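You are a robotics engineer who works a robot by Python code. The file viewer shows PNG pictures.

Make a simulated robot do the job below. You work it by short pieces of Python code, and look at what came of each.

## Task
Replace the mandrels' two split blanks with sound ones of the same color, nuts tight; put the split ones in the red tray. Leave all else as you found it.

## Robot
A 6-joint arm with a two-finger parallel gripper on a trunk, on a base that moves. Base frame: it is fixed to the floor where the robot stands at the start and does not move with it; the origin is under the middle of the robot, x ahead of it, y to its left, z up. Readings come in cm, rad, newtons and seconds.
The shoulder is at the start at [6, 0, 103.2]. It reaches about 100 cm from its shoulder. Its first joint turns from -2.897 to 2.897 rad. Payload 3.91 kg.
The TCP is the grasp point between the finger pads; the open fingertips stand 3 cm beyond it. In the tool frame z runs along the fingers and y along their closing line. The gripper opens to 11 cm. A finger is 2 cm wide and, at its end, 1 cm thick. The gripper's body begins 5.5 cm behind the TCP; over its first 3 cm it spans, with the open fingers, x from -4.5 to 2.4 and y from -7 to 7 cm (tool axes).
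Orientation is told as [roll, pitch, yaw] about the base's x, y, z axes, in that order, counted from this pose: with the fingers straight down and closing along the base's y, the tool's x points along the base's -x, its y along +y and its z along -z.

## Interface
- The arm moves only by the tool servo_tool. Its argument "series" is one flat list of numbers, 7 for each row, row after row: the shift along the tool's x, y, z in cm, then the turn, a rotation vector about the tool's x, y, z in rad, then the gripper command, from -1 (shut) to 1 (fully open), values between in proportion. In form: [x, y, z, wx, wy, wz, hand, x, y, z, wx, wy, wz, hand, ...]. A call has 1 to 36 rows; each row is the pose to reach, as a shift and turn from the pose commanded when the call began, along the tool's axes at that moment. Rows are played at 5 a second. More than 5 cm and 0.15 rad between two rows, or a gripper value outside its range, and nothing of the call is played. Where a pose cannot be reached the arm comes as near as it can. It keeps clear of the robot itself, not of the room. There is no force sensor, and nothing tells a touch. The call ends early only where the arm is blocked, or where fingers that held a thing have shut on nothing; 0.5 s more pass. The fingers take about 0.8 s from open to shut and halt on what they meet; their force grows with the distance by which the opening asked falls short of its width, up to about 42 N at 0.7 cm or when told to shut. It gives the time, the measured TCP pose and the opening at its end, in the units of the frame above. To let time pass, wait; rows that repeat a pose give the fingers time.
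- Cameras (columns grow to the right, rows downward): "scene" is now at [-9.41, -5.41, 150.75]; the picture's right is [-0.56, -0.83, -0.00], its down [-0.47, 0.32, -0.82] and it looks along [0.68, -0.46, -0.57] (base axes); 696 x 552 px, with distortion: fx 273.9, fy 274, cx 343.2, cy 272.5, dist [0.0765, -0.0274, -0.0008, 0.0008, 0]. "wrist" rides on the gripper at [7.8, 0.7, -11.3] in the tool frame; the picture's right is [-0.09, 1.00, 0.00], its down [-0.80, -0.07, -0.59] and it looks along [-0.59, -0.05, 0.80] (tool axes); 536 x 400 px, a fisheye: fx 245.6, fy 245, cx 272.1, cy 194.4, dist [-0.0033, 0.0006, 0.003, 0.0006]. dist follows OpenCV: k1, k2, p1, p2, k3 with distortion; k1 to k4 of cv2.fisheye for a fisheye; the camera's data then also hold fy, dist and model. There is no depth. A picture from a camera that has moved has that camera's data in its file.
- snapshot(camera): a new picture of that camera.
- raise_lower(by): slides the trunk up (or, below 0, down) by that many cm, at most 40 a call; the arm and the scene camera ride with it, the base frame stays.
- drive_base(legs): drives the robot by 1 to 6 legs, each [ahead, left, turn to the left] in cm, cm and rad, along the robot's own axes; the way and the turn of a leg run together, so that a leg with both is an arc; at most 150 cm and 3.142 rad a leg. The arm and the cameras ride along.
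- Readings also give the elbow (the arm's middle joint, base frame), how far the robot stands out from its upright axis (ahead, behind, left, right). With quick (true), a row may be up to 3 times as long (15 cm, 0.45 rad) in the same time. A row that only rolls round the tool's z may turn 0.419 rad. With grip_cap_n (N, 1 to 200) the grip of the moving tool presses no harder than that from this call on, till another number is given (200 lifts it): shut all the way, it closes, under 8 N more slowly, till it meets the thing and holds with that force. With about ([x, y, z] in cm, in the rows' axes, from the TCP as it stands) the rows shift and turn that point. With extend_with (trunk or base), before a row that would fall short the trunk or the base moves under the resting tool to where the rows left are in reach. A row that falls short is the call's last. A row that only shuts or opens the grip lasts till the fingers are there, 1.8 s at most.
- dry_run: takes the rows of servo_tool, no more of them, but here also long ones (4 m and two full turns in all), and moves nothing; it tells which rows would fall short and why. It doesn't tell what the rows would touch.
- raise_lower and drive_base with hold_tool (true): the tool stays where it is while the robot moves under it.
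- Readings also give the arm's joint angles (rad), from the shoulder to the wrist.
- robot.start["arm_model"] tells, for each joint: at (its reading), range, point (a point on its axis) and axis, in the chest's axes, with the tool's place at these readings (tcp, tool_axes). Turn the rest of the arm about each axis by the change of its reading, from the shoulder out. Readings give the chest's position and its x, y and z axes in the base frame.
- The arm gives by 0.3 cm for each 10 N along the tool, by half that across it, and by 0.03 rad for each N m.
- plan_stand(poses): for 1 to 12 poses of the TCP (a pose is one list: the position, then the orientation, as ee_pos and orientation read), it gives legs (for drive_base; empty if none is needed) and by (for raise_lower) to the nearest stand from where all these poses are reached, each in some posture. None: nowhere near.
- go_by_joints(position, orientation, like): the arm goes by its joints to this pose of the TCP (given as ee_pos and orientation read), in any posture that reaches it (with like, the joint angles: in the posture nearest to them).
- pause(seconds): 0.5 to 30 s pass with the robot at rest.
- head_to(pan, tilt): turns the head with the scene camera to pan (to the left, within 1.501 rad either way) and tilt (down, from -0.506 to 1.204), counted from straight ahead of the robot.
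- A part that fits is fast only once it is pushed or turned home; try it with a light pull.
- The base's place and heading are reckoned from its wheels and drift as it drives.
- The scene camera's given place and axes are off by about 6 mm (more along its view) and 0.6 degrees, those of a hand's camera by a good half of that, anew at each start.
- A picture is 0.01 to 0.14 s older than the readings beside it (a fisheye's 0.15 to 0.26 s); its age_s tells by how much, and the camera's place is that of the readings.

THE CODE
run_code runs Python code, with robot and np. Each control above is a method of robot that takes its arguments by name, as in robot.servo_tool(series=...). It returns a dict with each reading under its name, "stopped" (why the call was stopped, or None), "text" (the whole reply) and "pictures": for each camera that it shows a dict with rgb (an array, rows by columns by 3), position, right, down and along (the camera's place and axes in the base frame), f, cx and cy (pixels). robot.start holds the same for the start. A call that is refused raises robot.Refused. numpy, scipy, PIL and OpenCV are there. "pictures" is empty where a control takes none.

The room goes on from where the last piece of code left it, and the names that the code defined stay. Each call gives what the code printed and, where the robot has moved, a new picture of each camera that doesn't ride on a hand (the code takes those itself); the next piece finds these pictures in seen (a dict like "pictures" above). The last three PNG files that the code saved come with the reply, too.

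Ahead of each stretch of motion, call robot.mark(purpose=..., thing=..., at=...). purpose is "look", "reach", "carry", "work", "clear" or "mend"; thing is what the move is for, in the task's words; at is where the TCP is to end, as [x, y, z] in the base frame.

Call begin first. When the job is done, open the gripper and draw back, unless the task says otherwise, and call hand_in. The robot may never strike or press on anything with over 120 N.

Request:
begin()

```text
The code runs in /workdir/runs/start0.
t: 0.0
ee_pos: [2.36, -40.62, 126.75]
orientation: [-0.001, -0.002, 0.001]
width: 11.02
joint angles: [1.499, 0.204, 0.0, 1.203, 0.0, 1.735, -1.499]
elbow: [6.17, -3.89, 145.99]
trunk travel left (down, up): [-44.7, 9.3]
robot x, y, heading: [0.07, -0.09, 0.0]
stands out: [28.0, 28.0, 28.0, 47.6]
chest position: [-0.04, -0.11, 103.24]
chest axes: [[1.0, 0.0, 0.0005], [0.0, 1.0, 0.0011], [-0.0005, -0.0011, 1.0]]
head pan, tilt: [-0.6, 0.609]
at 0 s; pictures: scene
```

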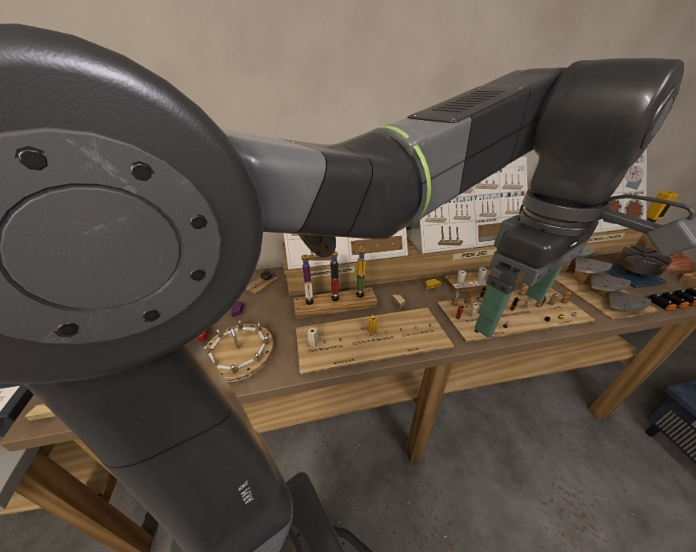

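```python
import numpy as np, cv2
from PIL import Image
s=robot.start
for k,v in s.items():
    if k!='pictures': print(k,':',v)
for k,p in s['pictures'].items():
    print(k,{a:b for a,b in p.items() if a!='rgb'})
r=robot.snapshot(camera='wrist')
p=r['pictures']['wrist']
print({a:b for a,b in p.items() if a!='rgb'})
Image.fromarray(p['rgb']).resize((1072,800),Image.LANCZOS).save('w.png')
p=s['pictures']['scene']
Image.fromarray(p['rgb'][170:400,180:696]).resize((516*3,230*3),Image.LANCZOS).save('s.png')
```

```text
stopped : None
text : t: 0.0
ee_pos: [2.36, -40.62, 126.75]
orientation: [-0.001, -0.002, 0.001]
width: 11.02
joint angles: [1.499, 0.204, 0.0, 1.203, 0.0, 1.735, -1.499]
elbow: [6.17, -3.89, 145.99]
trunk travel left (down, up): [-44.7, 9.3]
robot x, y, heading: [0.07, -0.09, 0.0]
stands out: [28.0, 28.0, 28.0, 47.6]
chest position: [-0.04, -0.11, 103.24]
chest axes: [[1.0, 0.0, 0.0005], [0.0, 1.0, 0.0011], [-0.0005, -0.0011, 1.0]]
head pan, tilt: [-0.6, 0.609]
t : 0.0
ee_pos : [2.36, -40.62, 126.75]
orientation : [-0.001, -0.002, 0.001]
width : 11.02
joint angles : [1.499, 0.204, 0.0, 1.203, 0.0, 1.735, -1.499]
elbow : [6.17, -3.89, 145.99]
trunk travel left (down, up) : [-44.7, 9.3]
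robot x, y, heading : [0.07, -0.09, 0.0]
stands out : [28.0, 28.0, 28.0, 47.6]
chest position : [-0.04, -0.11, 103.24]
chest axes : [[1.0, 0.0, 0.0005], [0.0, 1.0, 0.0011], [-0.0005, -0.0011, 1.0]]
head pan, tilt : [-0.6, 0.609]
arm_model : {'at': [1.49959, 0.20351, 0.0, 1.20236, 0.00087, 1.73538, -1.49941], 'range': [[-2.86234, 2.86234], [-1.46608, 2.05949], [0.0, 0.0], [0.03491, 2.6529], [-2.86234, 2.86234], [-2.00713, 2.00713], [-3.00197, 3.00197]], 'point': [[6.04, 0.09, -17.99], [6.05, 0.11, 0.01], [6.25, -2.48, 12.64], [6.35, -3.63, 43.14], [7.21, -15.79, 40.11], [2.44, -40.33, 44.15], [2.44, -40.34, 37.15]], 'axis': [[-0.0005, -0.0011, -1.0], [0.9975, 0.0711, -0.0006], [0.0, 0.0, 0.0], [0.9975, 0.0711, -0.0006], [0.0702, -0.9838, 0.1652], [0.9975, 0.0712, 0.0002], [0.0003, -0.0013, -1.0]], 'slides': [False, False, False, False, False, False, False], 'tcp': [2.44, -40.36, 23.65], 'tool_axes': [[-1.0, 0.0, -0.0003], [0.0, 1.0, -0.0013], [0.0003, -0.0013, -1.0]]}
scene {'position': array([ -9.41,  -5.41, 150.75]), 'right': array([-0.5647, -0.8253, -0.0012]), 'down': array([-0.4712,  0.3236, -0.8205]), 'along': array([ 0.6776, -0.4628, -0.5716]), 'f': 273.9, 'cx': 343.2, 'cy': 272.5, 'fy': 274.0, 'dist': array([ 0.0765, -0.0274, -0.0008,  0.0008,  0.    ]), 'model': 'radial', 'age_s': 0.026}
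wrist {'position': array([ -5.77, -40.03, 138.08]), 'right': array([0.0879, 0.9961, 0.0012]), 'down': array([ 0.7991, -0.0712,  0.597 ]), 'along': array([ 0.5948, -0.0515, -0.8022]), 'f': 245.6, 'cx': 272.1, 'cy': 194.4, 'fy': 245.0, 'dist': array([-0.0033,  0.0006,  0.003 ,  0.0006]), 'model': 'fisheye', 'age_s': 0.234}
{'position': array([ -5.77, -40.03, 138.08]), 'right': array([0.0879, 0.9961, 0.0012]), 'down': array([ 0.7991, -0.0712,  0.597 ]), 'along': array([ 0.5948, -0.0515, -0.8022]), 'f': 245.6, 'cx': 272.1, 'cy': 194.4, 'fy': 245.0, 'dist': array([-0.0033,  0.0006,  0.003 ,  0.0006]), 'model': 'fisheye', 'age_s': 0.234}
at 0 s; pictures: w.png, s.png
```

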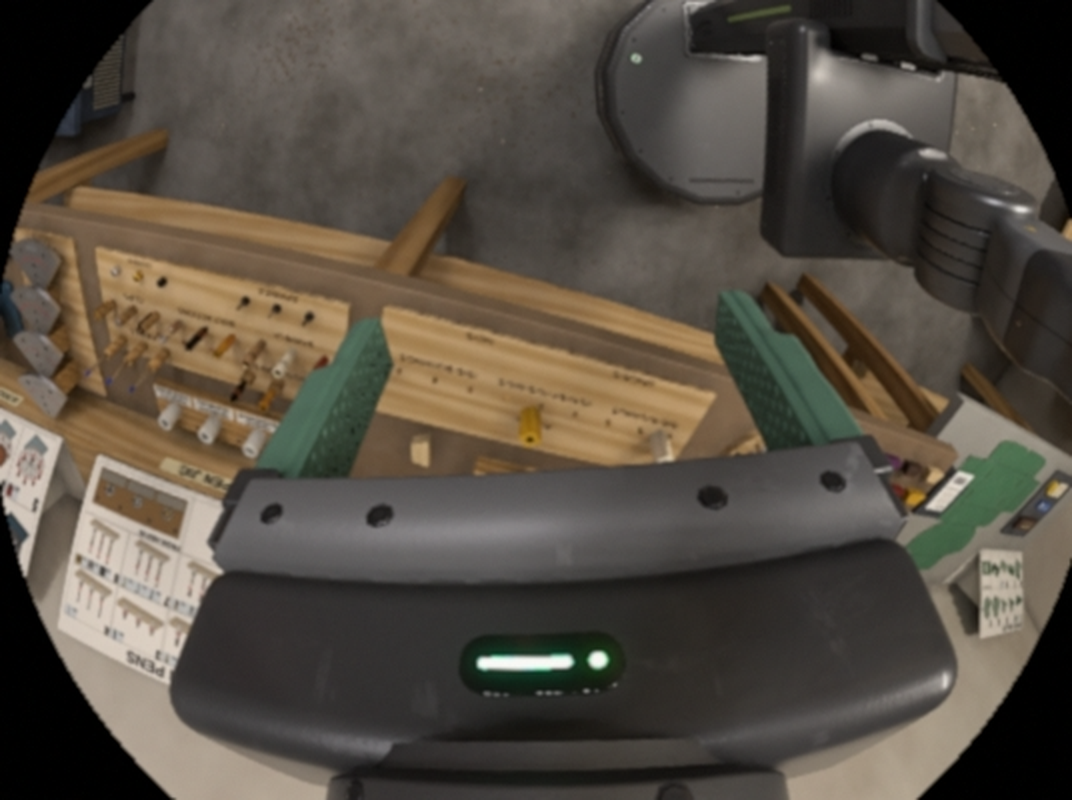

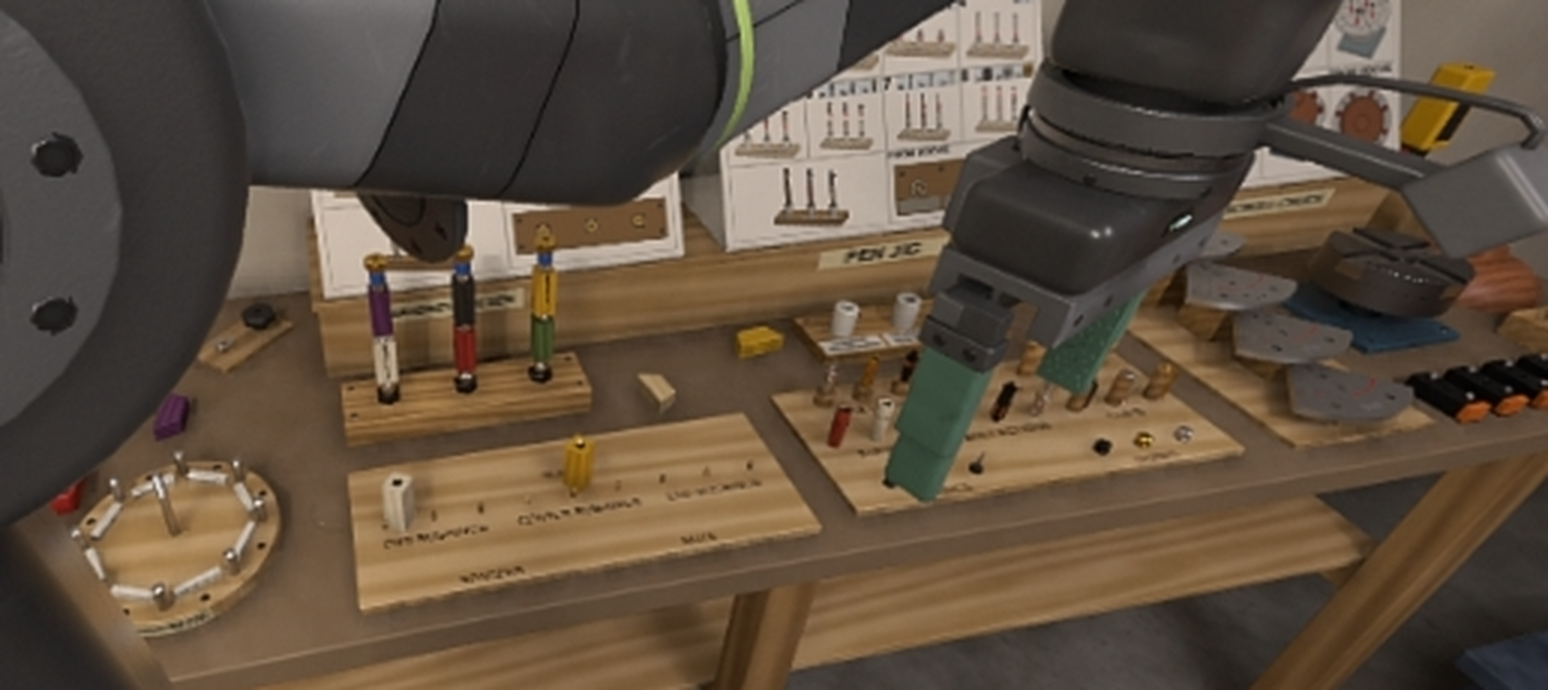

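```python
from scipy.spatial.transform import Rotation as Rot
np.set_printoptions(precision=3,suppress=True,linewidth=160)
def K(p): return np.array([[p['f'],0,p['cx']],[0,p['fy'],p['cy']],[0,0,1.]])
def CR(p): return np.array([p['right'],p['down'],p['along']]).T
def ray(p,u,v):
    pt=np.array([[[u,v]]],float)
    if p['model']=='fisheye': n=cv2.fisheye.undistortPoints(pt,K(p),np.array(p['dist'],float))[0,0]
    else: n=cv2.undistortPointsIter(pt,K(p),np.array(p['dist'],float),None,None,(3,100,1e-9))[0,0]
    d=CR(p)@np.array([n[0],n[1],1.]); return np.array(p['position'],float),d/np.linalg.norm(d)
def proj(p,X):
    X=np.atleast_2d(np.array(X,float)); c=(X-p['position'])@CR(p)
    if p['model']=='fisheye':
        r=np.hypot(c[:,0],c[:,1]); th=np.arctan2(r,c[:,2]); k=p['dist']
        td=th*(1+k[0]*th**2+k[1]*th**4+k[2]*th**6+k[3]*th**8)
        return np.c_[p['cx']+p['f']*td*c[:,0]/np.maximum(r,1e-9),p['cy']+p['fy']*td*c[:,1]/np.maximum(r,1e-9)]
    x=c[:,0]/c[:,2];y=c[:,1]/c[:,2];k1,k2,p1,p2,k3=p['dist'];r2=x*x+y*y;f=1+k1*r2+k2*r2**2+k3*r2**3
    xd=x*f+2*p1*x*y+p2*(r2+2*x*x);yd=y*f+p1*(r2+2*y*y)+2*p2*x*y
    return np.c_[p['cx']+p['f']*xd,p['cy']+p['fy']*yd]
def onz(p,u,v,z):
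    o,d=ray(p,u,v); return o+d*(z-o[2])/d[2]
def tri(obs):
    A=np.zeros((3,3));b=np.zeros(3);rs=[ray(*o) for o in obs]
    for o,d in rs:
        M=np.eye(3)-np.outer(d,d);A+=M;b+=M@o
    X=np.linalg.solve(A,b)
    return X,[round(float(np.linalg.norm(np.cross(X-o,d))),2) for o,d in rs]
def crop(p,x0,y0,x1,y1,k,name):
    Image.fromarray(p['rgb'][y0:y1,x0:x1]).resize(((x1-x0)*k,(y1-y0)*k),Image.BICUBIC).save(name)
S0=s['pictures']['scene'];W0=r['pictures']['wrist']
try:
  for n,a,b in [('FL',(300.3,372),(357.3,196.8)),('FR',(453,345.3),(192.3,153.8)),('yel',(372.8,316.5),(265,219)),('wh',(312.3,330),(331,229))]:
    print(n,tri([(S0,*a),(W0,*b)]))
except Exception as e: print(e)
crop(S0,270,230,460,385,7,'s.png')
```

```text
FL (array([ 33.244, -21.024,  88.958]), [0.14, 0.14])
FR (array([ 16.623, -60.108,  89.755]), [0.3, 0.3])
yel (array([ 33.591, -45.159,  94.772]), [0.07, 0.07])
wh (array([ 39.89 , -28.621,  93.604]), [0.09, 0.09])
at 0 s; pictures: s.png
```

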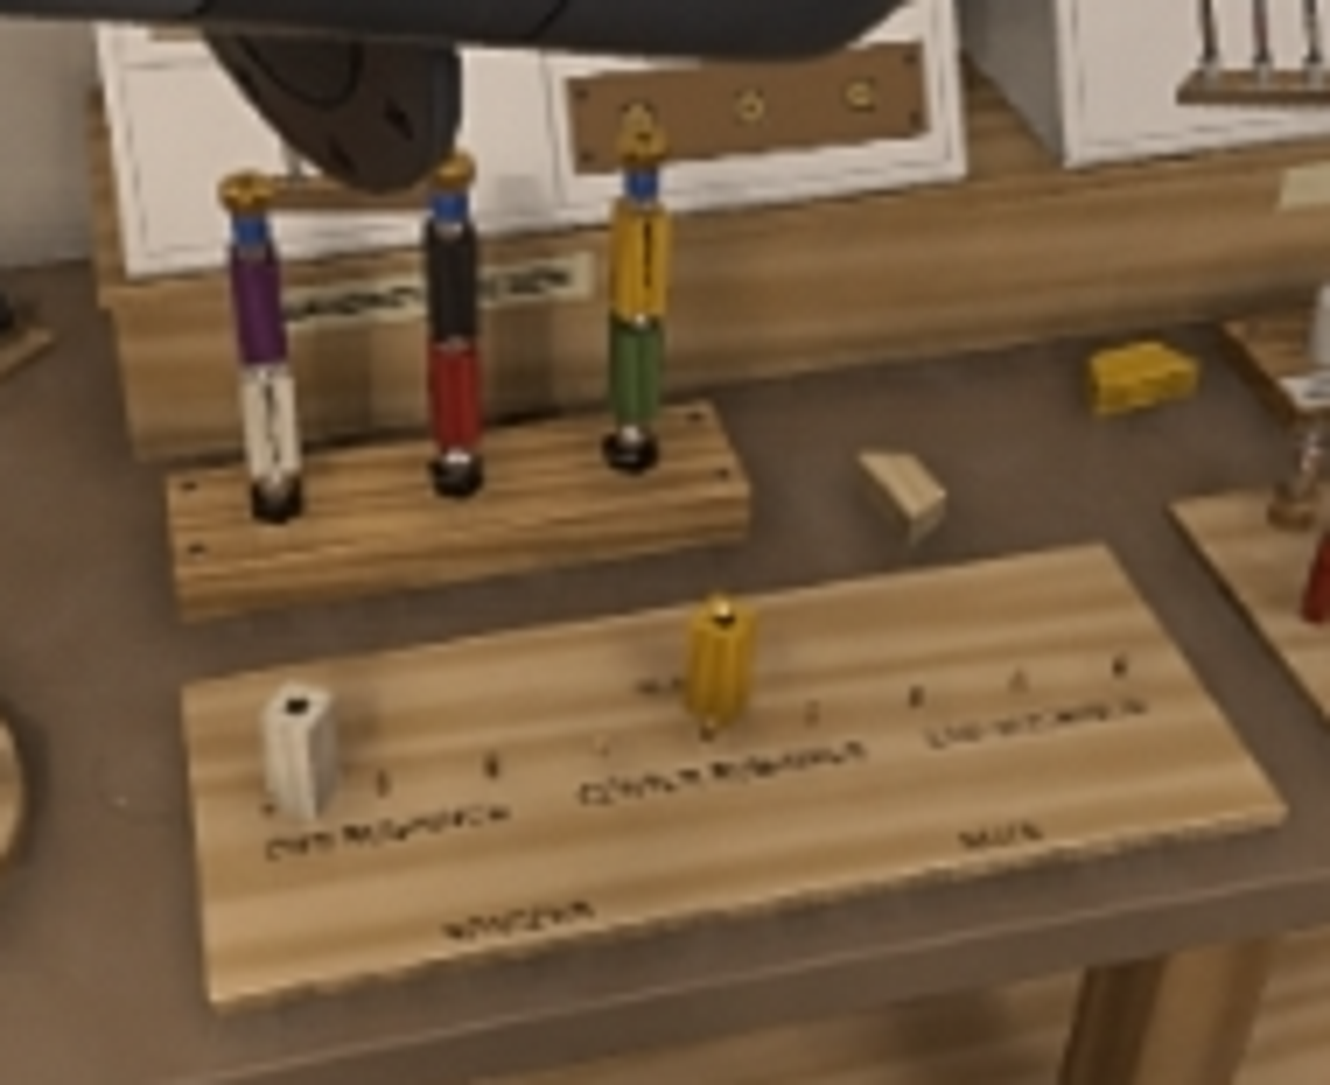

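```python
crop(W0,380,150,536,340,6,'w.png')
crop(S0,540,130,696,340,6,'s.png')
crop(S0,0,250,300,470,5,'s2.png')
for n,(u,v) in dict(L=(309.4,303),M=(335,299.5),R=(360.4,296)).items():
    print(n,onz(S0,u,v,91.5))
for n,(u,v) in dict(red=(202,337),purple=(237,310),yel=(433,285),wheel=(239,350)).items():
    print(n,onz(S0,u,v,89))
```

```text
L [ 52.716 -34.483  91.5  ]
M [ 49.451 -42.305  91.5  ]
R [ 46.129 -50.341  91.5  ]
red [59.95  -3.027 89.   ]
purple [ 65.741 -14.674  89.   ]
yel [ 38.504 -78.028  89.   ]
wheel [ 49.093 -10.261  89.   ]
at 0 s; pictures: w.png, s.png, s2.png
```

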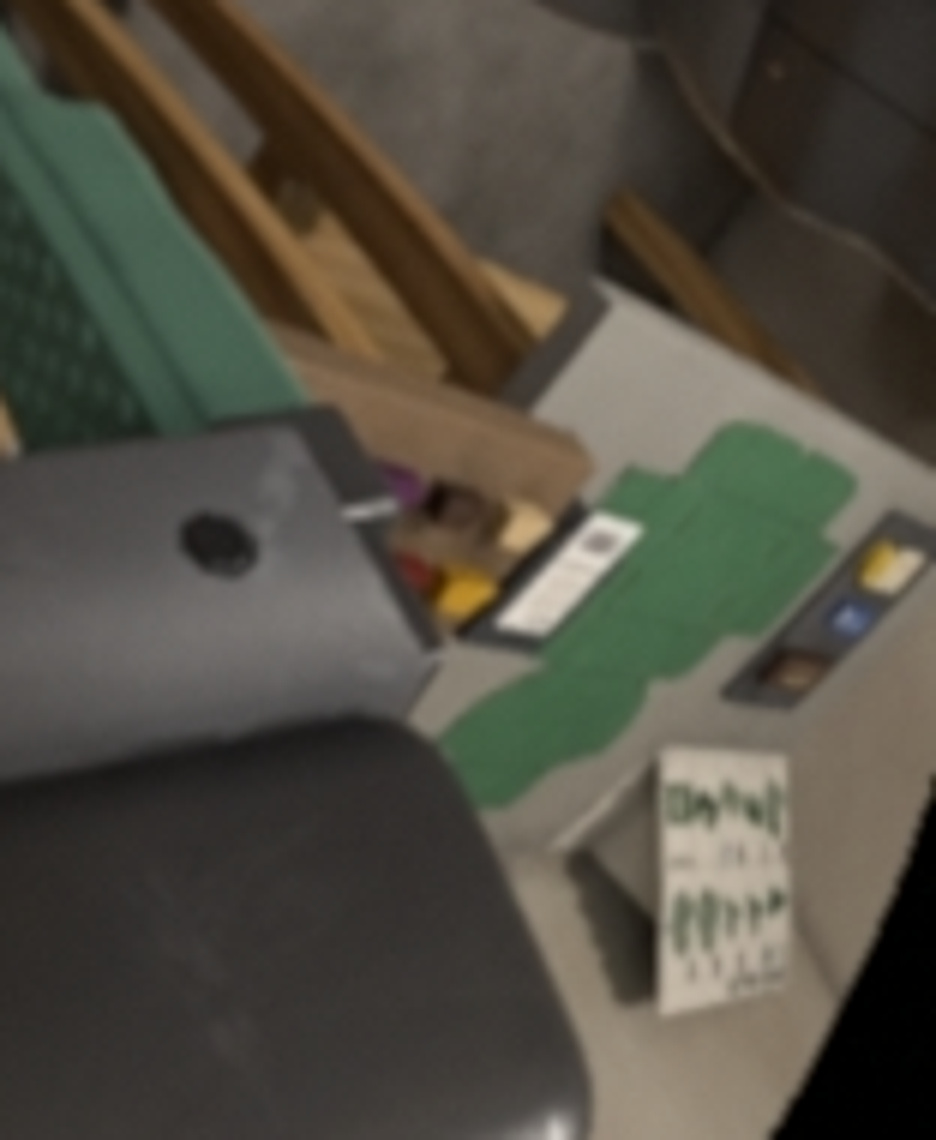

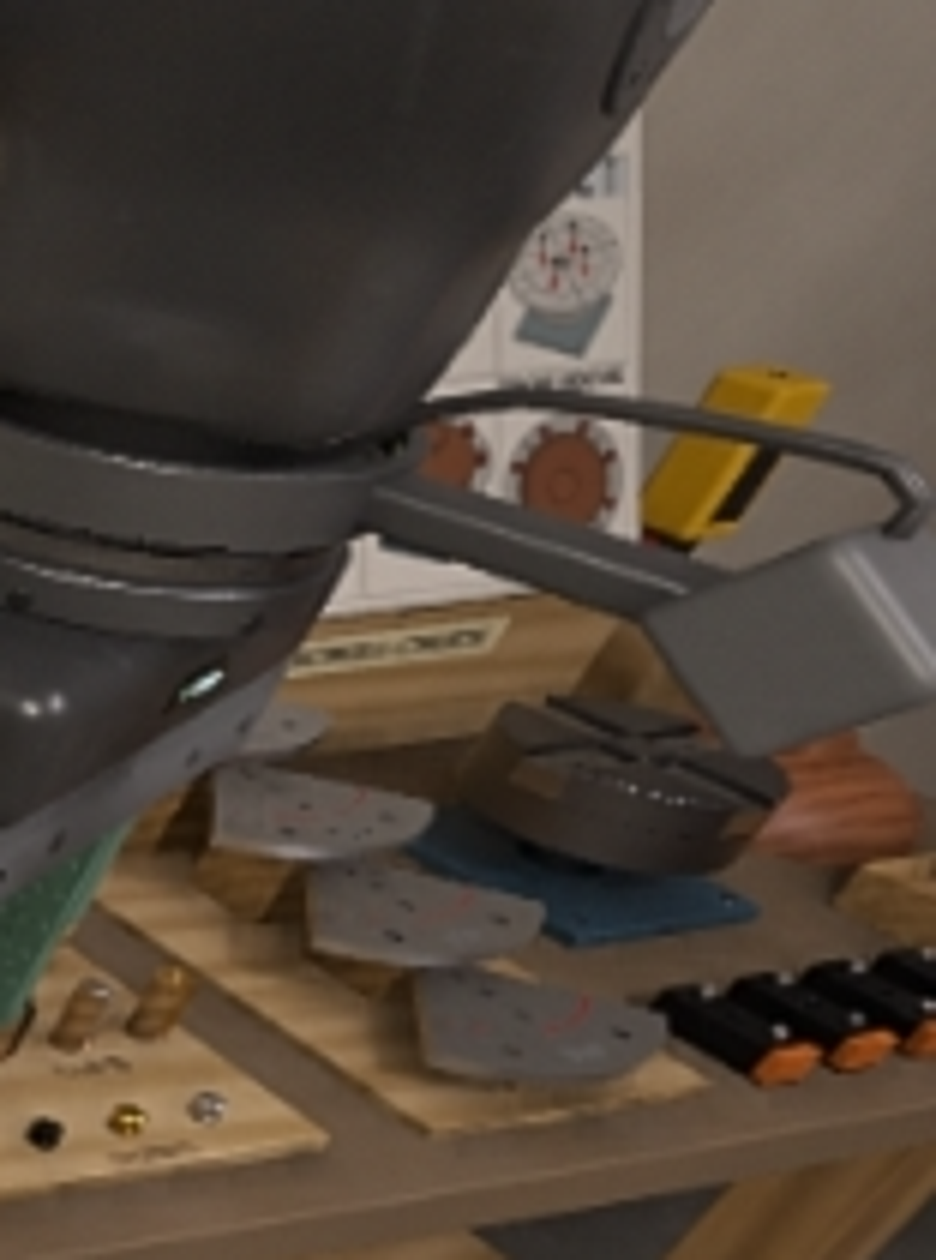

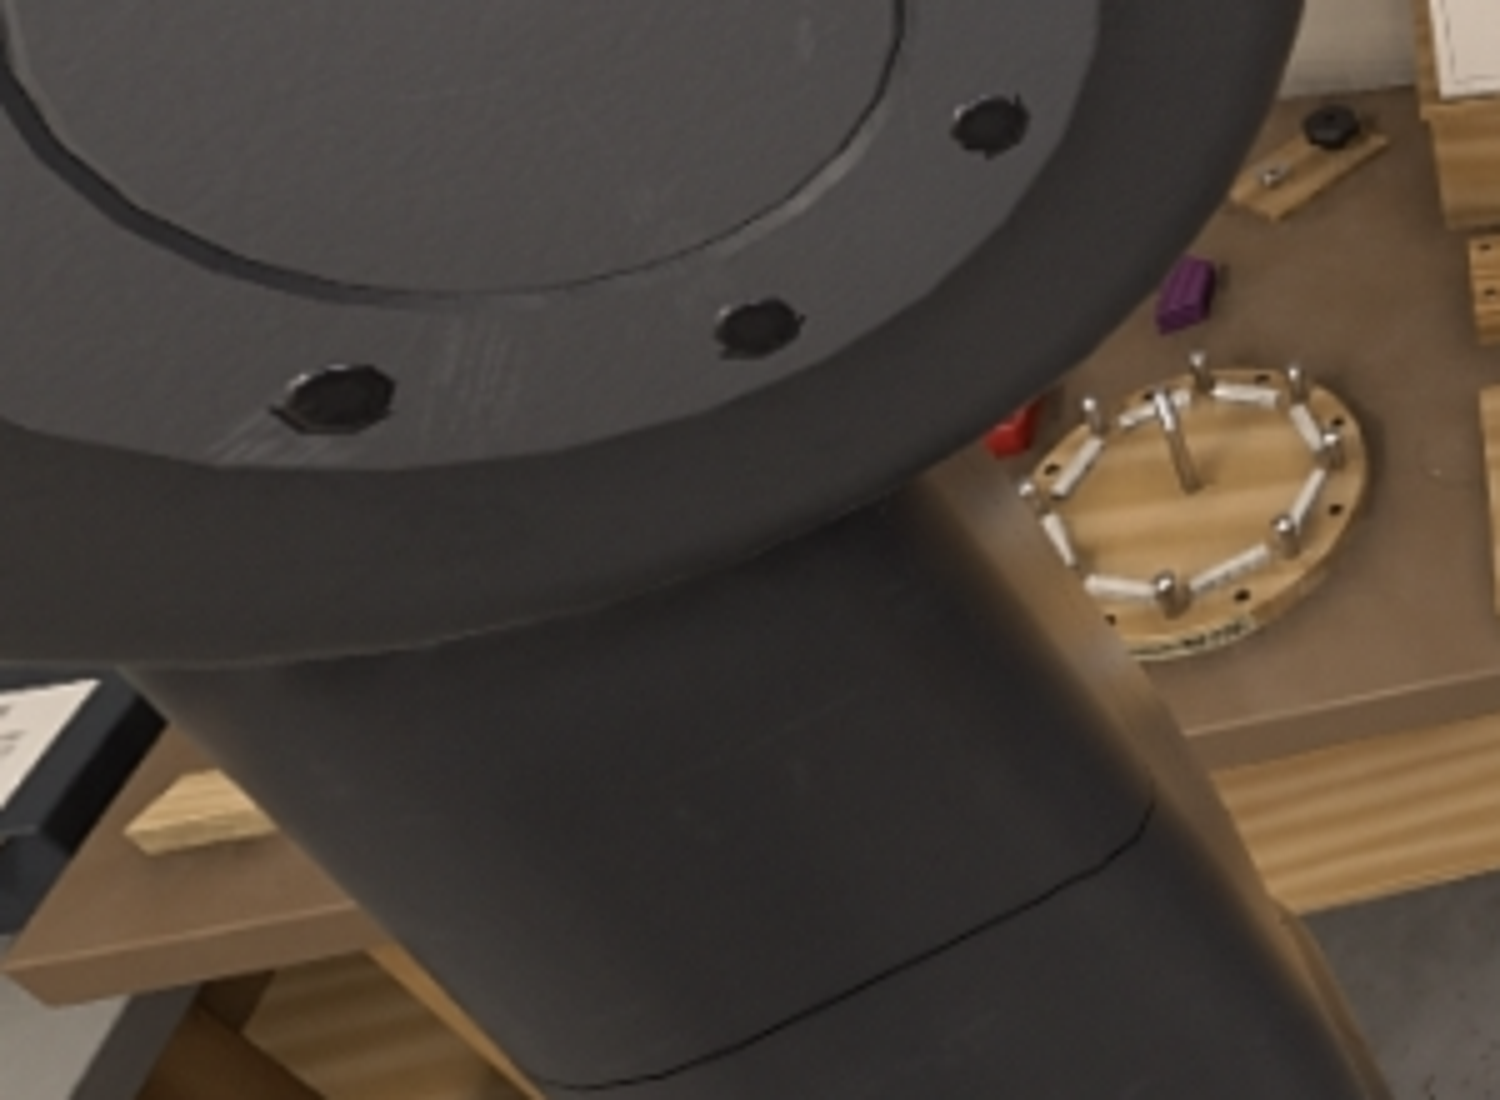

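```python
from scipy.optimize import least_squares
TH=-0.40
N=np.array([np.cos(TH),np.sin(TH),0]);Lf=np.array([-np.sin(TH),np.cos(TH),0]);Z=np.array([0,0,1.])
def B(n,l,z): return n*N+l*Lf+z*Z
def toB(X): X=np.array(X,float); return np.array([X@N,X@Lf,X[2]])
def zon(p,u,v,xy):
    o,d=ray(p,u,v); t=((np.array(xy[:2])-o[:2])@d[:2])/(d[:2]@d[:2]); return o+t*d
for nm,xy,pts in [('L',[52.7,-34.5],[(277,505),(272,480),(265,372),(253,250),(250,215),(245,185)]),('R',[46.1,-50.3],[(631,455),(633,430),(637,325),(641,205),(641,170),(642,138)])]:
    for u,v in pts: print(nm,toB(zon(S0,270+(u+.5)/7-.5,230+(v+.5)/7-.5,xy)))
print('riser foot',toB(onz(S0,270+137/7,230+460/7,88.5)),toB(onz(S0,270+1000/7,230+345/7,88.5)))
print('edge',toB(onz(S0,270+300/7,230+1060/7,88.5)),toB(onz(S0,270+1300/7,230+877/7,88.5)))
am=s['arm_model']
R0=np.diag([-1.,1,-1])
def rd2R(o): return Rot.from_euler('xyz',o).as_matrix()@R0
def R2rd(R): return Rot.from_matrix(R@R0.T).as_euler('xyz')
def fk(q,rd=None):
    rd=rd or last
    R=np.eye(3);t=np.zeros(3)
    for i in range(7):
        a=np.array(am['axis'][i]);
        if not a.any(): continue
        a=a/np.linalg.norm(a);P=np.array(am['point'][i]);Ri=Rot.from_rotvec(a*(q[i]-am['at'][i])).as_matrix()
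        t=t+R@(P-Ri@P);R=R@Ri
    C=np.array(rd['chest axes']).T
    return np.array(rd['chest position'])+C@(R@np.array(am['tcp'])+t), C@R@np.array(am['tool_axes']).T
last=s
idx=[0,1,3,4,5,6]
def ik(p,R,q0):
    def f(x):
        q=np.zeros(7);q[idx]=x;pp,RR=fk(q);return np.r_[pp-p,20*Rot.from_matrix(RR@R.T).as_rotvec()]
    o=least_squares(f,np.array(q0)[idx]);q=np.zeros(7);q[idx]=o.x;return q,np.linalg.norm(o.fun)
def ORI(az,tilt=0,roll=0):
    # az: heading (base) toward which the fingers lean; roll: extra turn about the finger axis (ccw from above)
    return Rot.from_euler('z',az).as_matrix()@Rot.from_euler('y',-tilt).as_matrix()@Rot.from_euler('z',roll).as_matrix()@R0
print(fk(s['joint angles']))
for P in [B(62,-28.3,112),B(62,-11,112),B(62,-11,98),B(47,-20,92),B(41,-15,92)]:
    for t in (0,0.7):
        print(toB(P),t,ik(P,ORI(TH,t),[0.8,0.6,0,1.2,0,1.2,0]))
```

```text
L [ 61.977 -11.188  92.063]
L [ 61.981 -11.068  93.589]
L [ 61.977 -11.21   99.774]
L [ 61.977 -11.194 106.214]
L [ 61.977 -11.208 107.957]
L [ 61.98  -11.123 109.426]
R [ 62.113 -28.149  92.144]
R [ 62.101 -28.192  93.677]
R [ 62.107 -28.17   99.799]
R [ 62.122 -28.12  106.242]
R [ 62.139 -28.057 108.017]
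R [ 62.144 -28.041 109.603]
riser foot [70.759 -4.893 88.5  ] [ 71.256 -51.483  88.5  ]
edge [35.621 -9.333 88.5  ] [ 35.998 -48.612  88.5  ]
(array([  2.395, -40.505, 126.809]), array([[-1., -0., -0.],
       [-0.,  1.,  0.],
       [ 0.,  0., -1.]]))
[ 62.  -28.3 112. ] 0 (array([ 0.796,  0.813,  0.   ,  0.729,  0.   ,  1.6  , -0.396]), np.float64(3.1126187638749886e-11))
[ 62.  -28.3 112. ] 0.7 (array([ 0.906,  0.566,  0.   ,  1.196,  0.452,  0.797, -0.727]), np.float64(3.7016447808596985e-12))
[ 62. -11. 112.] 0 (array([ 0.52 ,  0.654,  0.   ,  0.999,  0.   ,  1.489, -0.12 ]), np.float64(2.1162096522030435e-10))
[ 62. -11. 112.] 0.7 (array([ 0.557,  0.408,  0.   ,  1.476,  0.188,  0.571, -0.279]), np.float64(1.5677096778851514e-14))
[ 62. -11.  98.] 0 (array([ 0.52 ,  0.778,  0.   ,  1.202,  0.   ,  1.162, -0.12 ]), np.float64(3.4922917101793226e-14))
[ 62. -11.  98.] 0.7 (array([ 0.568,  0.611,  0.   ,  1.598,  0.43 ,  0.262, -0.546]), np.float64(1.8824663546985845e-14))
[ 47. -20.  92.] 0 (array([ 0.756,  0.673,  0.   ,  1.618,  0.   ,  0.851, -0.356]), np.float64(1.154860837108813e-14))
[ 47. -20.  92.] 0.7 (array([ 0.976,  0.639,  0.   ,  2.112, -1.034, -0.421,  0.532]), np.float64(5.1208277308282984e-14))
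[ 41. -15.  92.] 0 (array([ 0.689,  0.554,  0.   ,  1.848,  0.   ,  0.74 , -0.289]), np.float64(3.813308532651015e-14))
[ 41. -15.  92.] 0.7 (array([ 0.89 ,  0.555,  0.   ,  2.305, -0.738, -0.468,  0.294]), np.float64(3.085187117281688e-13))
at 0 s; pictures: none, as the robot has not moved
```

```python
from scipy.spatial.transform import Slerp
import pickle
CP=np.array([2.38,-40.57,126.78]);CRot=R0.copy();CG=1.0
LOG=[];PICS={}
def w2g(w): return float(np.clip(w/5.5-1,-1,1))
def play(poses,**kw):
    global CP,CRot,CG,last
    ser=[]
    for p,R,g in poses:
        ser+=list(CRot.T@(p-CP))+list(Rot.from_matrix(CRot.T@R).as_rotvec())+[g]
    r=robot.servo_tool(series=[float(x) for x in ser],**kw)
    last=r
    CP,CRot,CG=np.array(poses[-1][0],float),poses[-1][1].copy(),poses[-1][2]
    e=np.array(r['ee_pos'])-CP;er=Rot.from_matrix(rd2R(r['orientation'])@CRot.T).as_rotvec()
    LOG.append((CP.copy(),CRot.copy(),{k:v for k,v in r.items() if k!='pictures'}))
    print('t',r['t'],'cmdB',toB(CP),'errB',toB(e),'rot',toB(er),'w',r['width'],'q',np.array(r['joint angles']),'chest',r['chest position'][2])
    if r['stopped']: print('STOPPED',r['text'])
    return r
def path(wps,v=15,w=0.55,blend=2.0,minrows=2):
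    # wps: list of (pos,R,width or None); smooth path with rounded corners and eased ends
    P=[CP]+[np.array(x[0],float) for x in wps];Rs=[CRot];G=[CG]
    for x in wps:
        Rs.append(Rs[-1] if x[1] is None else x[1]);G.append(G[-1] if x[2] is None else w2g(x[2]))
    vs=[x[3] if len(x)>3 else v for x in wps]
    T=[0]
    for i in range(1,len(P)):
        a=np.linalg.norm(Rot.from_matrix(Rs[i]@Rs[i-1].T).as_rotvec())
        T.append(T[-1]+max(np.linalg.norm(P[i]-P[i-1])/vs[i-1],a/w,0.1))
    T=np.array(T);P=np.array(P);sl=Slerp(T,Rot.from_matrix(np.array(Rs)))
    ta=min(0.4,T[-1]);n=max(minrows,int(np.ceil((T[-1]+ta)/0.2)))
    tt=np.linspace(0,n*.2,n*20+1);vel=np.minimum(1,np.minimum(tt,tt[-1]-tt)/ta);c=np.r_[0,np.cumsum((vel[1:]+vel[:-1])/2)];c=c/c[-1]*T[-1]
    out=[]
    for t in np.clip(c[20::20],0,T[-1]):
        h=min(blend/v,t,T[-1]-t);ts=np.linspace(t-h,t+h,9)
        p=np.array([np.interp(ts,T,P[:,k]).mean() for k in range(3)])
        out.append((p,sl(t).as_matrix(),float(np.interp(t,T,G))))
    return out
def run(ps,**kw):
    for i in range(0,len(ps),36):
        r=play(ps[i:i+36],**kw)
        if r['stopped']: raise RuntimeError('stopped: '+str(r['stopped']))
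    return r
def go(wps,v=15,w=0.55,blend=2.0,**kw): return run(path(wps,v,w,blend),**kw)
def snap(name,cam='wrist',k=2,save=True):
    r=robot.snapshot(camera=cam);p=r['pictures'][cam]
    p['CP']=CP.copy();p['CRot']=CRot.copy();p['rd']={a:b for a,b in r.items() if a!='pictures'};PICS[name]=p
    if save: Image.fromarray(p['rgb']).resize((p['rgb'].shape[1]*k,p['rgb'].shape[0]*k),Image.BICUBIC).save(name+'.png')
    return p
def mark(purpose,thing,at): robot.mark(purpose=purpose,thing=thing,at=[round(float(x),2) for x in at])
mark('reach','nut of the right mandrel',B(62,-28.2,113))
go([(B(41,-24,116),ORI(TH,0.1),None)],v=18)
a1=snap('a1',k=3)
```

```text
t 3.1 cmdB [ 41. -24. 116.] errB [-0.021  0.21   0.02 ] rot [-0.004 -0.002  0.003] w 11.02 q [ 0.908  0.271  0.     1.419  0.047  1.363 -0.518] chest 103.25
at 3 s; pictures: scene, a1.png
```

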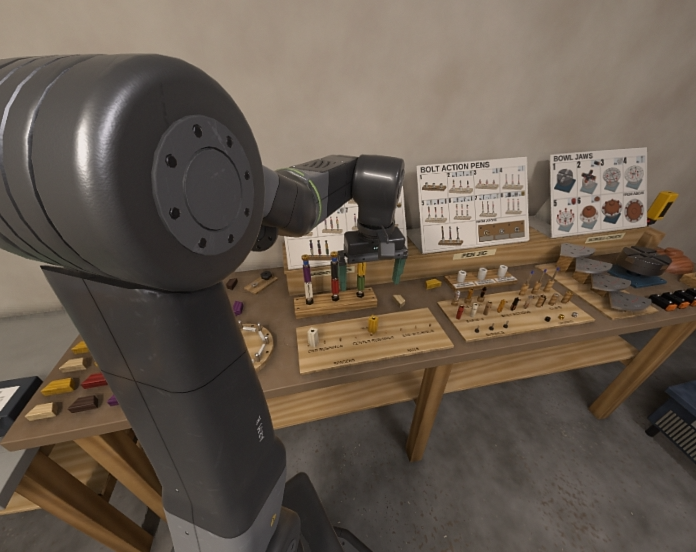

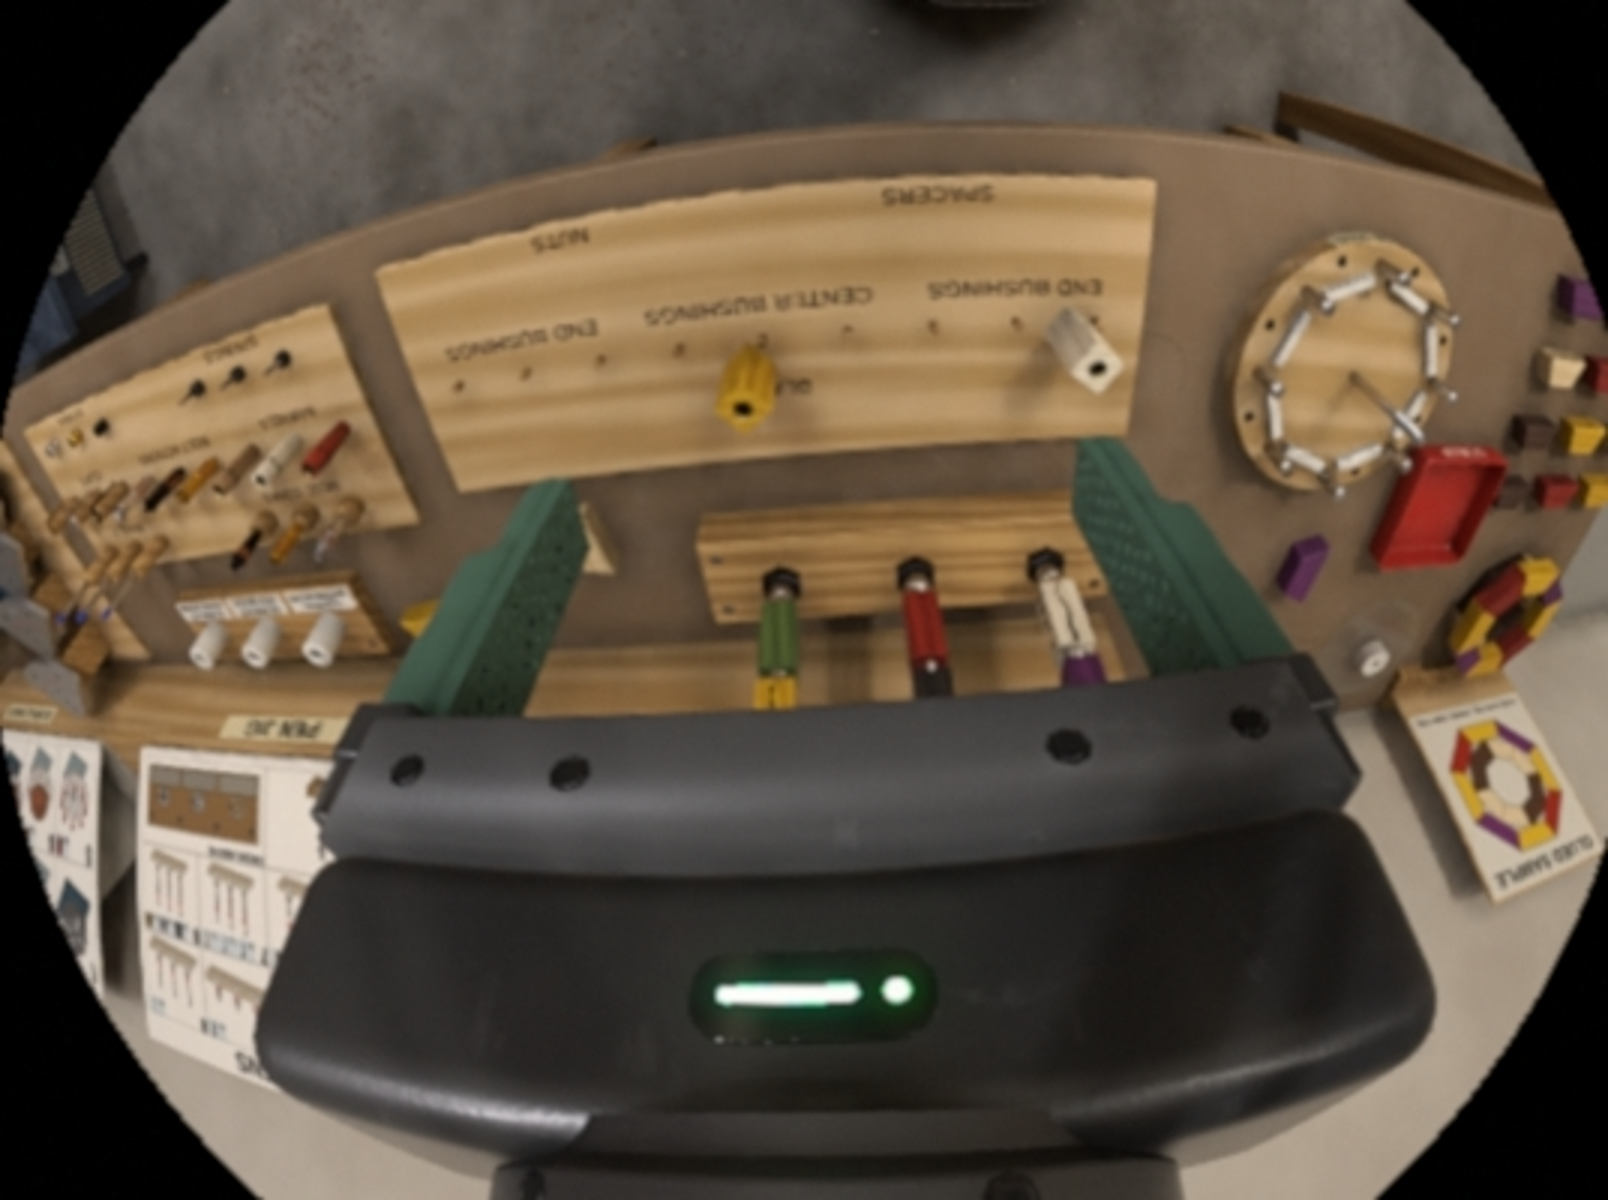

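```python
S1=seen['scene']
go([(B(55,-26.5,114),ORI(TH,0.25),None)],v=15)
a2=snap('a2',k=3)
def cropr(p,x0,y0,x1,y1,k,name):
    im=Image.fromarray(p['rgb'][y0:y1,x0:x1]).resize(((x1-x0)*k,(y1-y0)*k),Image.BICUBIC).rotate(180);im.save(name)
cropr(a2,200,80,480,250,5,'c.png')
```

```text
t 5.0 cmdB [ 55.  -26.5 114. ] errB [-0.191  0.045 -0.02 ] rot [ 0.    -0.001  0.001] w 11.02 q [ 0.853  0.518  0.     1.145  0.113  1.253 -0.478] chest 103.25
at 5 s; pictures: scene, a2.png, c.png
```

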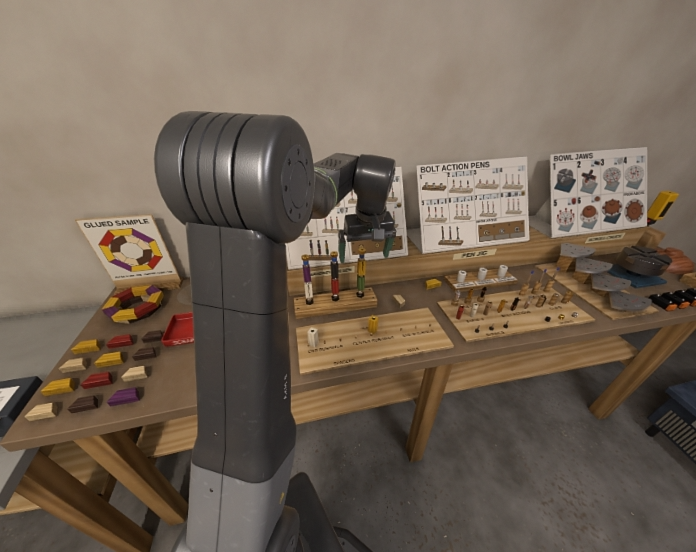

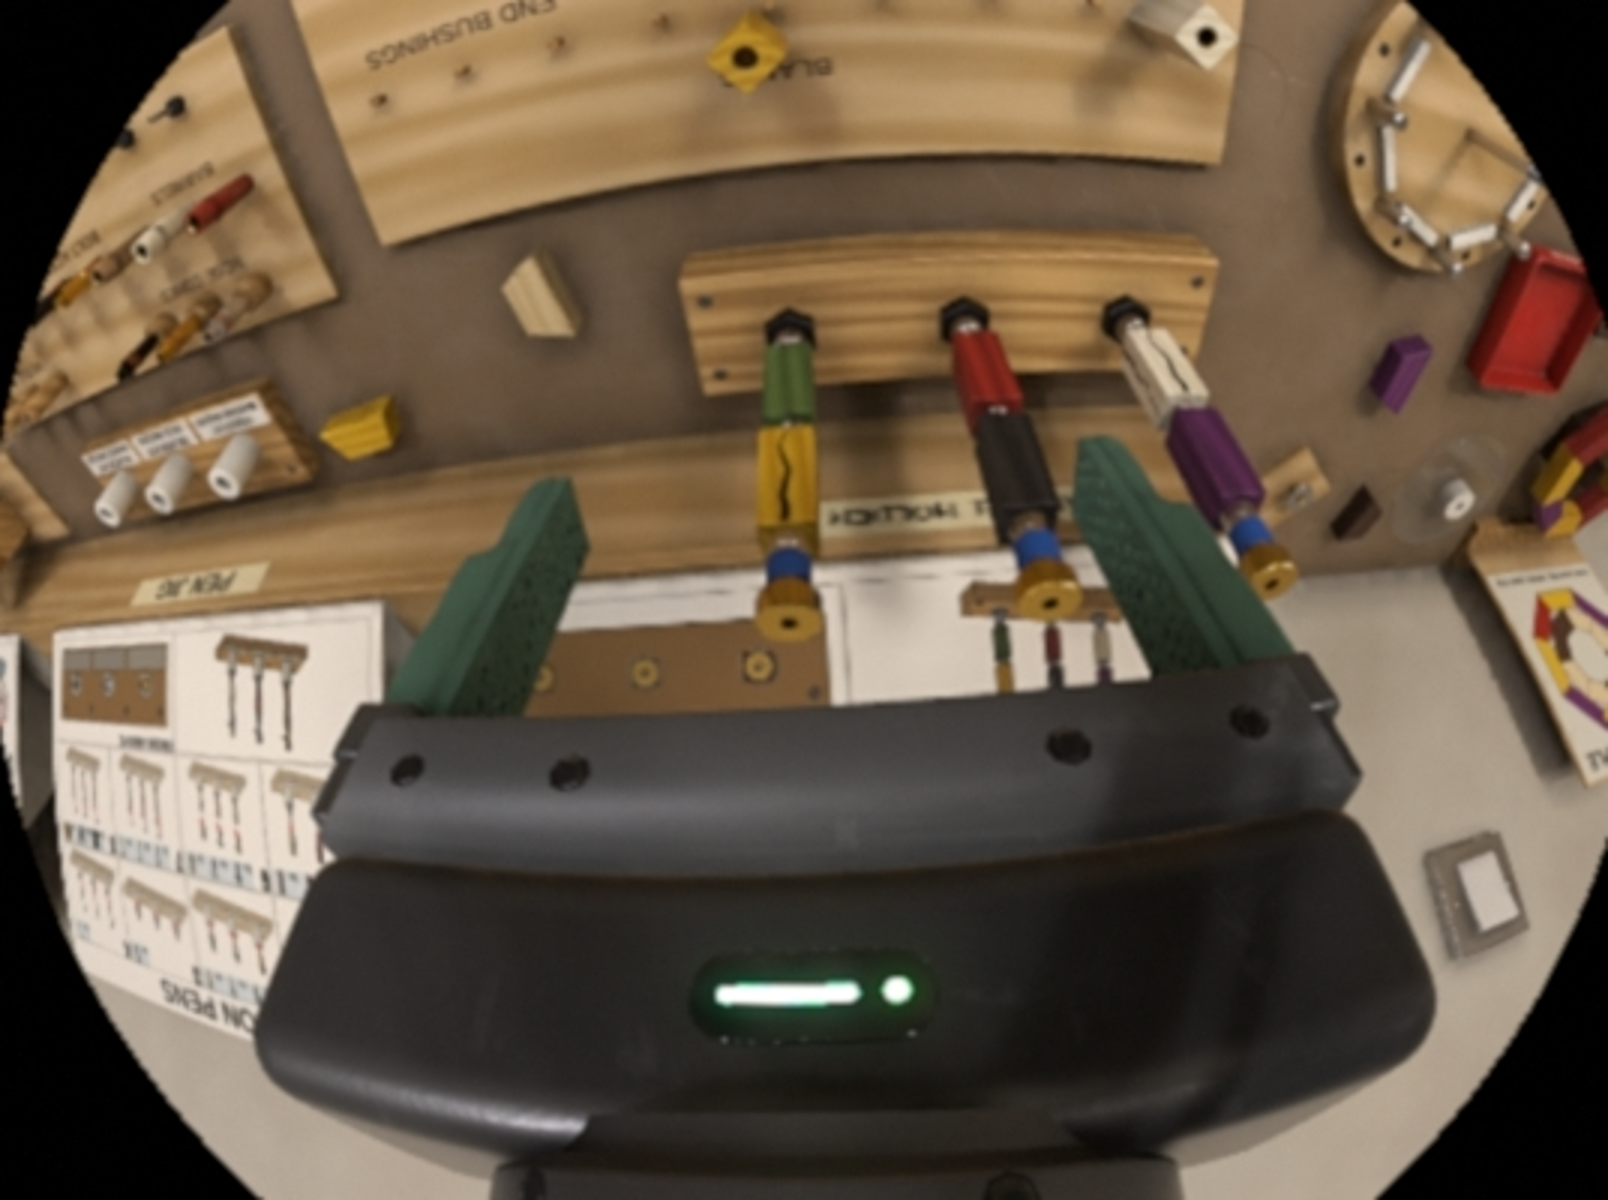

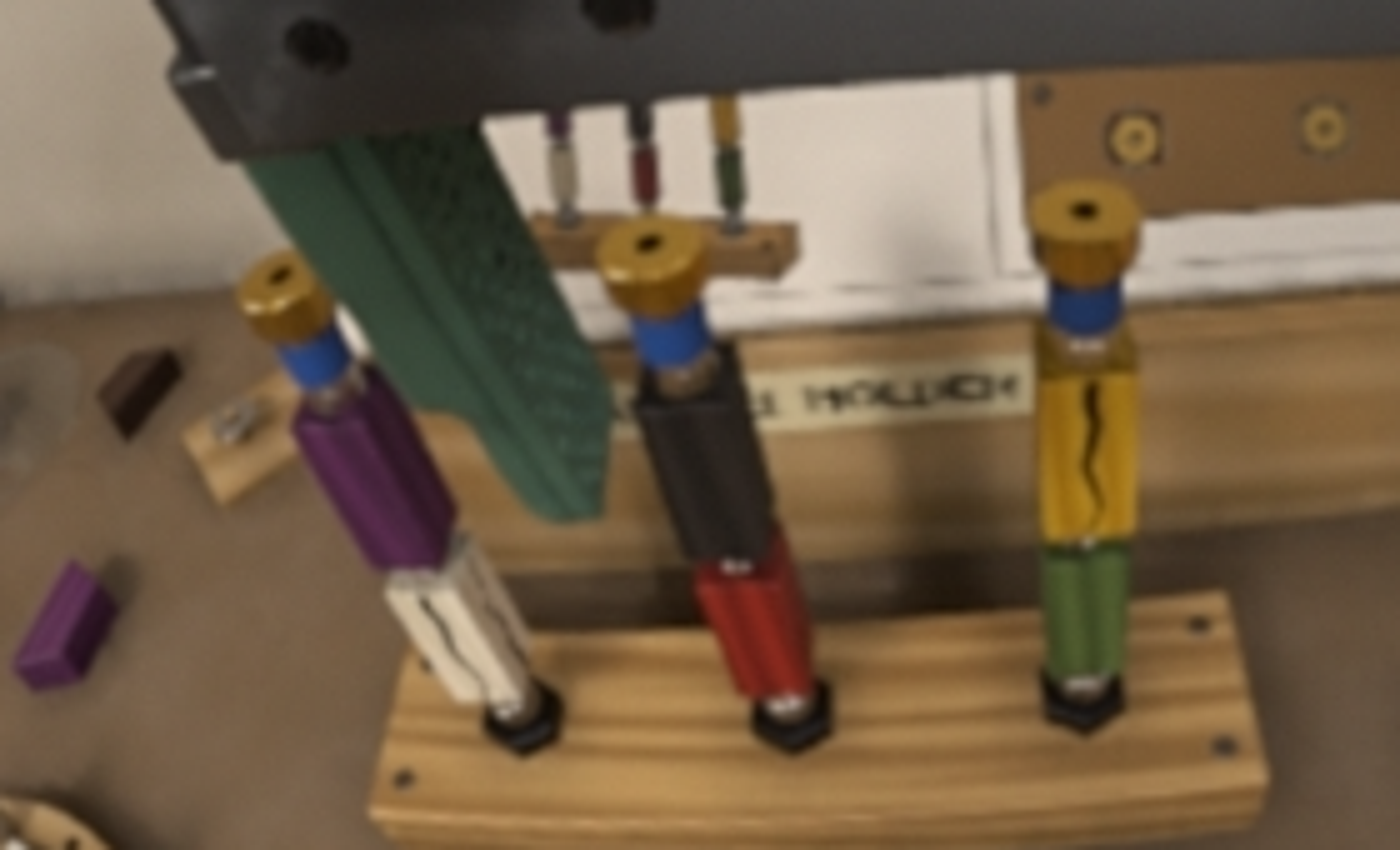

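```python
W0['CP']=np.array([2.38,-40.57,126.78]);W0['CRot']=R0.copy();W0['rd']={k:v for k,v in s.items() if k!='pictures'};PICS['a0']=W0
print(a2['rd'])
for n in ['a0','a1','a2']:
    p=PICS[n];rd=p['rd'] if 'ee_pos' in p['rd'] else LOG[int(n[1])-1][2]
    R=rd2R(rd['orientation']);pf,Rf=fk(rd['joint angles'],rd)
    print(n,'cmd',p['CP'],'read',rd['ee_pos'],'fk',pf,rd['chest position'],rd['robot x, y, heading'],rd['chest axes'])
    print('  cam in tool (read)',R.T@(p['position']-rd['ee_pos']),'(cmd)',p['CRot'].T@(p['position']-p['CP']),'(fk)',Rf.T@(p['position']-pf))
    print('  rot',Rot.from_matrix(R.T@CR(p)).as_rotvec(),Rot.from_matrix(p['CRot'].T@CR(p)).as_rotvec(),Rot.from_matrix(Rf.T@CR(p)).as_rotvec())
b=robot.snapshot(camera='wrist');print(b['pictures']['wrist']['position'],a2['position'],np.std(b['pictures']['wrist']['rgb'].astype(float)-a2['rgb']),b.get('t'))
print(S0['position'],S1['position'],seen['scene']['position'])
```

```text
{'stopped': None, 'text': 'taken', 'taken': ''}
a0 cmd [  2.38 -40.57 126.78] read [2.36, -40.62, 126.75] fk [  2.395 -40.505 126.809] [-0.04, -0.11, 103.24] [0.07, -0.09, 0.0] [[1.0, 0.0, 0.0005], [0.0, 1.0, 0.0011], [-0.0005, -0.0011, 1.0]]
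  cam in tool (read) [  8.107   0.587 -11.347] (cmd) [  8.15   0.54 -11.3 ] (fk) [  8.166   0.481 -11.269]
  rot [-0.484 -0.526  1.598] [-0.485 -0.528  1.597] [-0.485 -0.528  1.596]
a1 cmd [ 28.417 -38.072 116.   ] read [28.48, -37.87, 116.02] fk [ 28.413 -37.673 116.074] [-0.1, 0.02, 103.25] [0.07, -0.09, 0.0] [[1.0, 0.0, -0.0001], [0.0, 1.0, 0.0009], [0.0001, -0.0009, 1.0]]
  cam in tool (read) [  7.844   0.543 -11.199] (cmd) [  7.886   0.771 -11.203] (fk) [  7.741   0.389 -11.11 ]
  rot [-0.482 -0.528  1.599] [-0.481 -0.531  1.594] [-0.484 -0.53   1.598]
a2 cmd [ 40.339 -45.826 114.   ] read [40.18, -45.71, 113.98] fk [ 40.179 -45.553 114.164] [-0.06, -0.02, 103.25] [0.07, -0.09, 0.0] [[1.0, 0.0, -0.0005], [0.0, 1.0, 0.0013], [0.0005, -0.0013, 1.0]]
  cam in tool (read) [  7.724   0.478 -11.323] (cmd) [  7.926   0.513 -11.344] (fk) [  7.72    0.318 -11.123]
  rot [-0.483 -0.524  1.595] [-0.484 -0.524  1.594] [-0.485 -0.523  1.597]
[ 30.88 -41.27 123.03] [ 30.88 -41.27 123.03] 1.5015261810365825 None
[ -9.41  -5.41 150.75] [ -9.31  -5.39 150.76] [ -9.26  -5.44 150.76]
at 5 s; pictures: none, as the robot has not moved
```

```python
def snap(name,cam='wrist',k=3,save=True,n=4):
    ims=[]
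    for i in range(n+1):
        p=robot.snapshot(camera=cam)['pictures'][cam]
        if i: ims.append(p['rgb'].astype(np.float32))
    p['rgbf']=np.mean(ims,0);p['rgb']=p['rgbf'].round().astype(np.uint8)
    p['CP']=CP.copy();p['CRot']=CRot.copy();p['rd']={a:b for a,b in last.items() if a!='pictures'};PICS[name]=p
    if save: Image.fromarray(p['rgb']).resize((p['rgb'].shape[1]*k,p['rgb'].shape[0]*k),Image.BICUBIC).save(name+'.png')
    return p
a1['rd']=LOG[0][2];a2=snap('a2',save=False)
def px(u,v,k=3,x0=0,y0=0): return (x0+(u+.5)/k-.5,y0+(v+.5)/k-.5)
S2=seen['scene']
prs=dict(boardBL=((1130,433),(1220,163)),boardBR=((460,491),(386,245)),scrFR=((717,560),(705,302)),scrBR=((728,610),(720,374)),
 yel=((742,408),(744,57)),wh=((1097,368),(1206,36)),pin9=((459,386),(379,100)),pin8=((526,373),(462,72)),pin7=((601,360),(559,44)),
 colR=((781,582),(790,329)),colM=((915,573),(965,317)),colL=((1044,563),(1126,315)),trayA=((1419,448),(1527,249)),trayB=((1379,568),(1479,388)),trayC=((1466,564),(1558,393)),sheet2=((140,747),(54,632)),post=((1418,435),(1535,172)))
for n,(a,b) in prs.items():
    X,e=tri([(a1,*px(*a)),(a2,*px(*b))]);print(n,toB(X),e)
for n,a,b in [('nutR',(789,623),(642,135)),('nutL',(1272,585),(245,183))]:
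    X,e=tri([(a2,*px(*a)),(S0,*px(*b,7,270,230))]);print(n,toB(X),e)
X,e=tri([(a2,*px(384,601)),(S2,422,253)]);print('sheet2 BL',toB(X),e)
X,e=tri([(a1,*px(152,1040)),(S2,527,157)]);print('sheet2 TR',toB(X),e)
crop(a2,233,130,293,220,14,'c.png')
```

```text
boardBL [55.249 -5.583 88.664] [0.1, 0.1]
boardBR [ 55.66  -49.119  88.636] [0.05, 0.05]
scrFR [ 61.396 -32.035  91.132] [0.05, 0.05]
scrBR [ 65.583 -31.988  91.397] [0.02, 0.02]
yel [ 49.157 -28.345  94.194] [0.04, 0.04]
wh [ 47.884 -10.589  94.39 ] [0.02, 0.02]
pin9 [ 47.774 -45.876  89.409] [0.08, 0.08]
pin8 [ 47.83  -41.422  89.14 ] [0.08, 0.08]
pin7 [ 47.792 -36.681  89.053] [0.05, 0.05]
colR [ 63.075 -28.103  91.756] [0.02, 0.02]
colM [ 62.846 -19.62   92.019] [0.01, 0.01]
colL [ 62.836 -11.22   91.928] [0.02, 0.02]
trayA [56.539 20.387 88.851] [0.13, 0.13]
trayB [67.508 20.242 90.175] [0.16, 0.16]
trayC [67.194 31.009 90.561] [0.17, 0.17]
sheet2 [ 73.087 -96.663  99.075] [0.02, 0.02]
post [49.992  9.679 96.503] [0.76, 0.76]
nutR [ 62.634 -28.102 109.558] [0.1, 0.1]
nutL [ 63.195 -11.146 108.997] [0.18, 0.18]
sheet2 BL [ 73.785 -54.525  98.16 ] [0.11, 0.11]
sheet2 TR [ 90.032 -98.114 125.527] [0.5, 0.5]
at 5 s; pictures: c.png
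```

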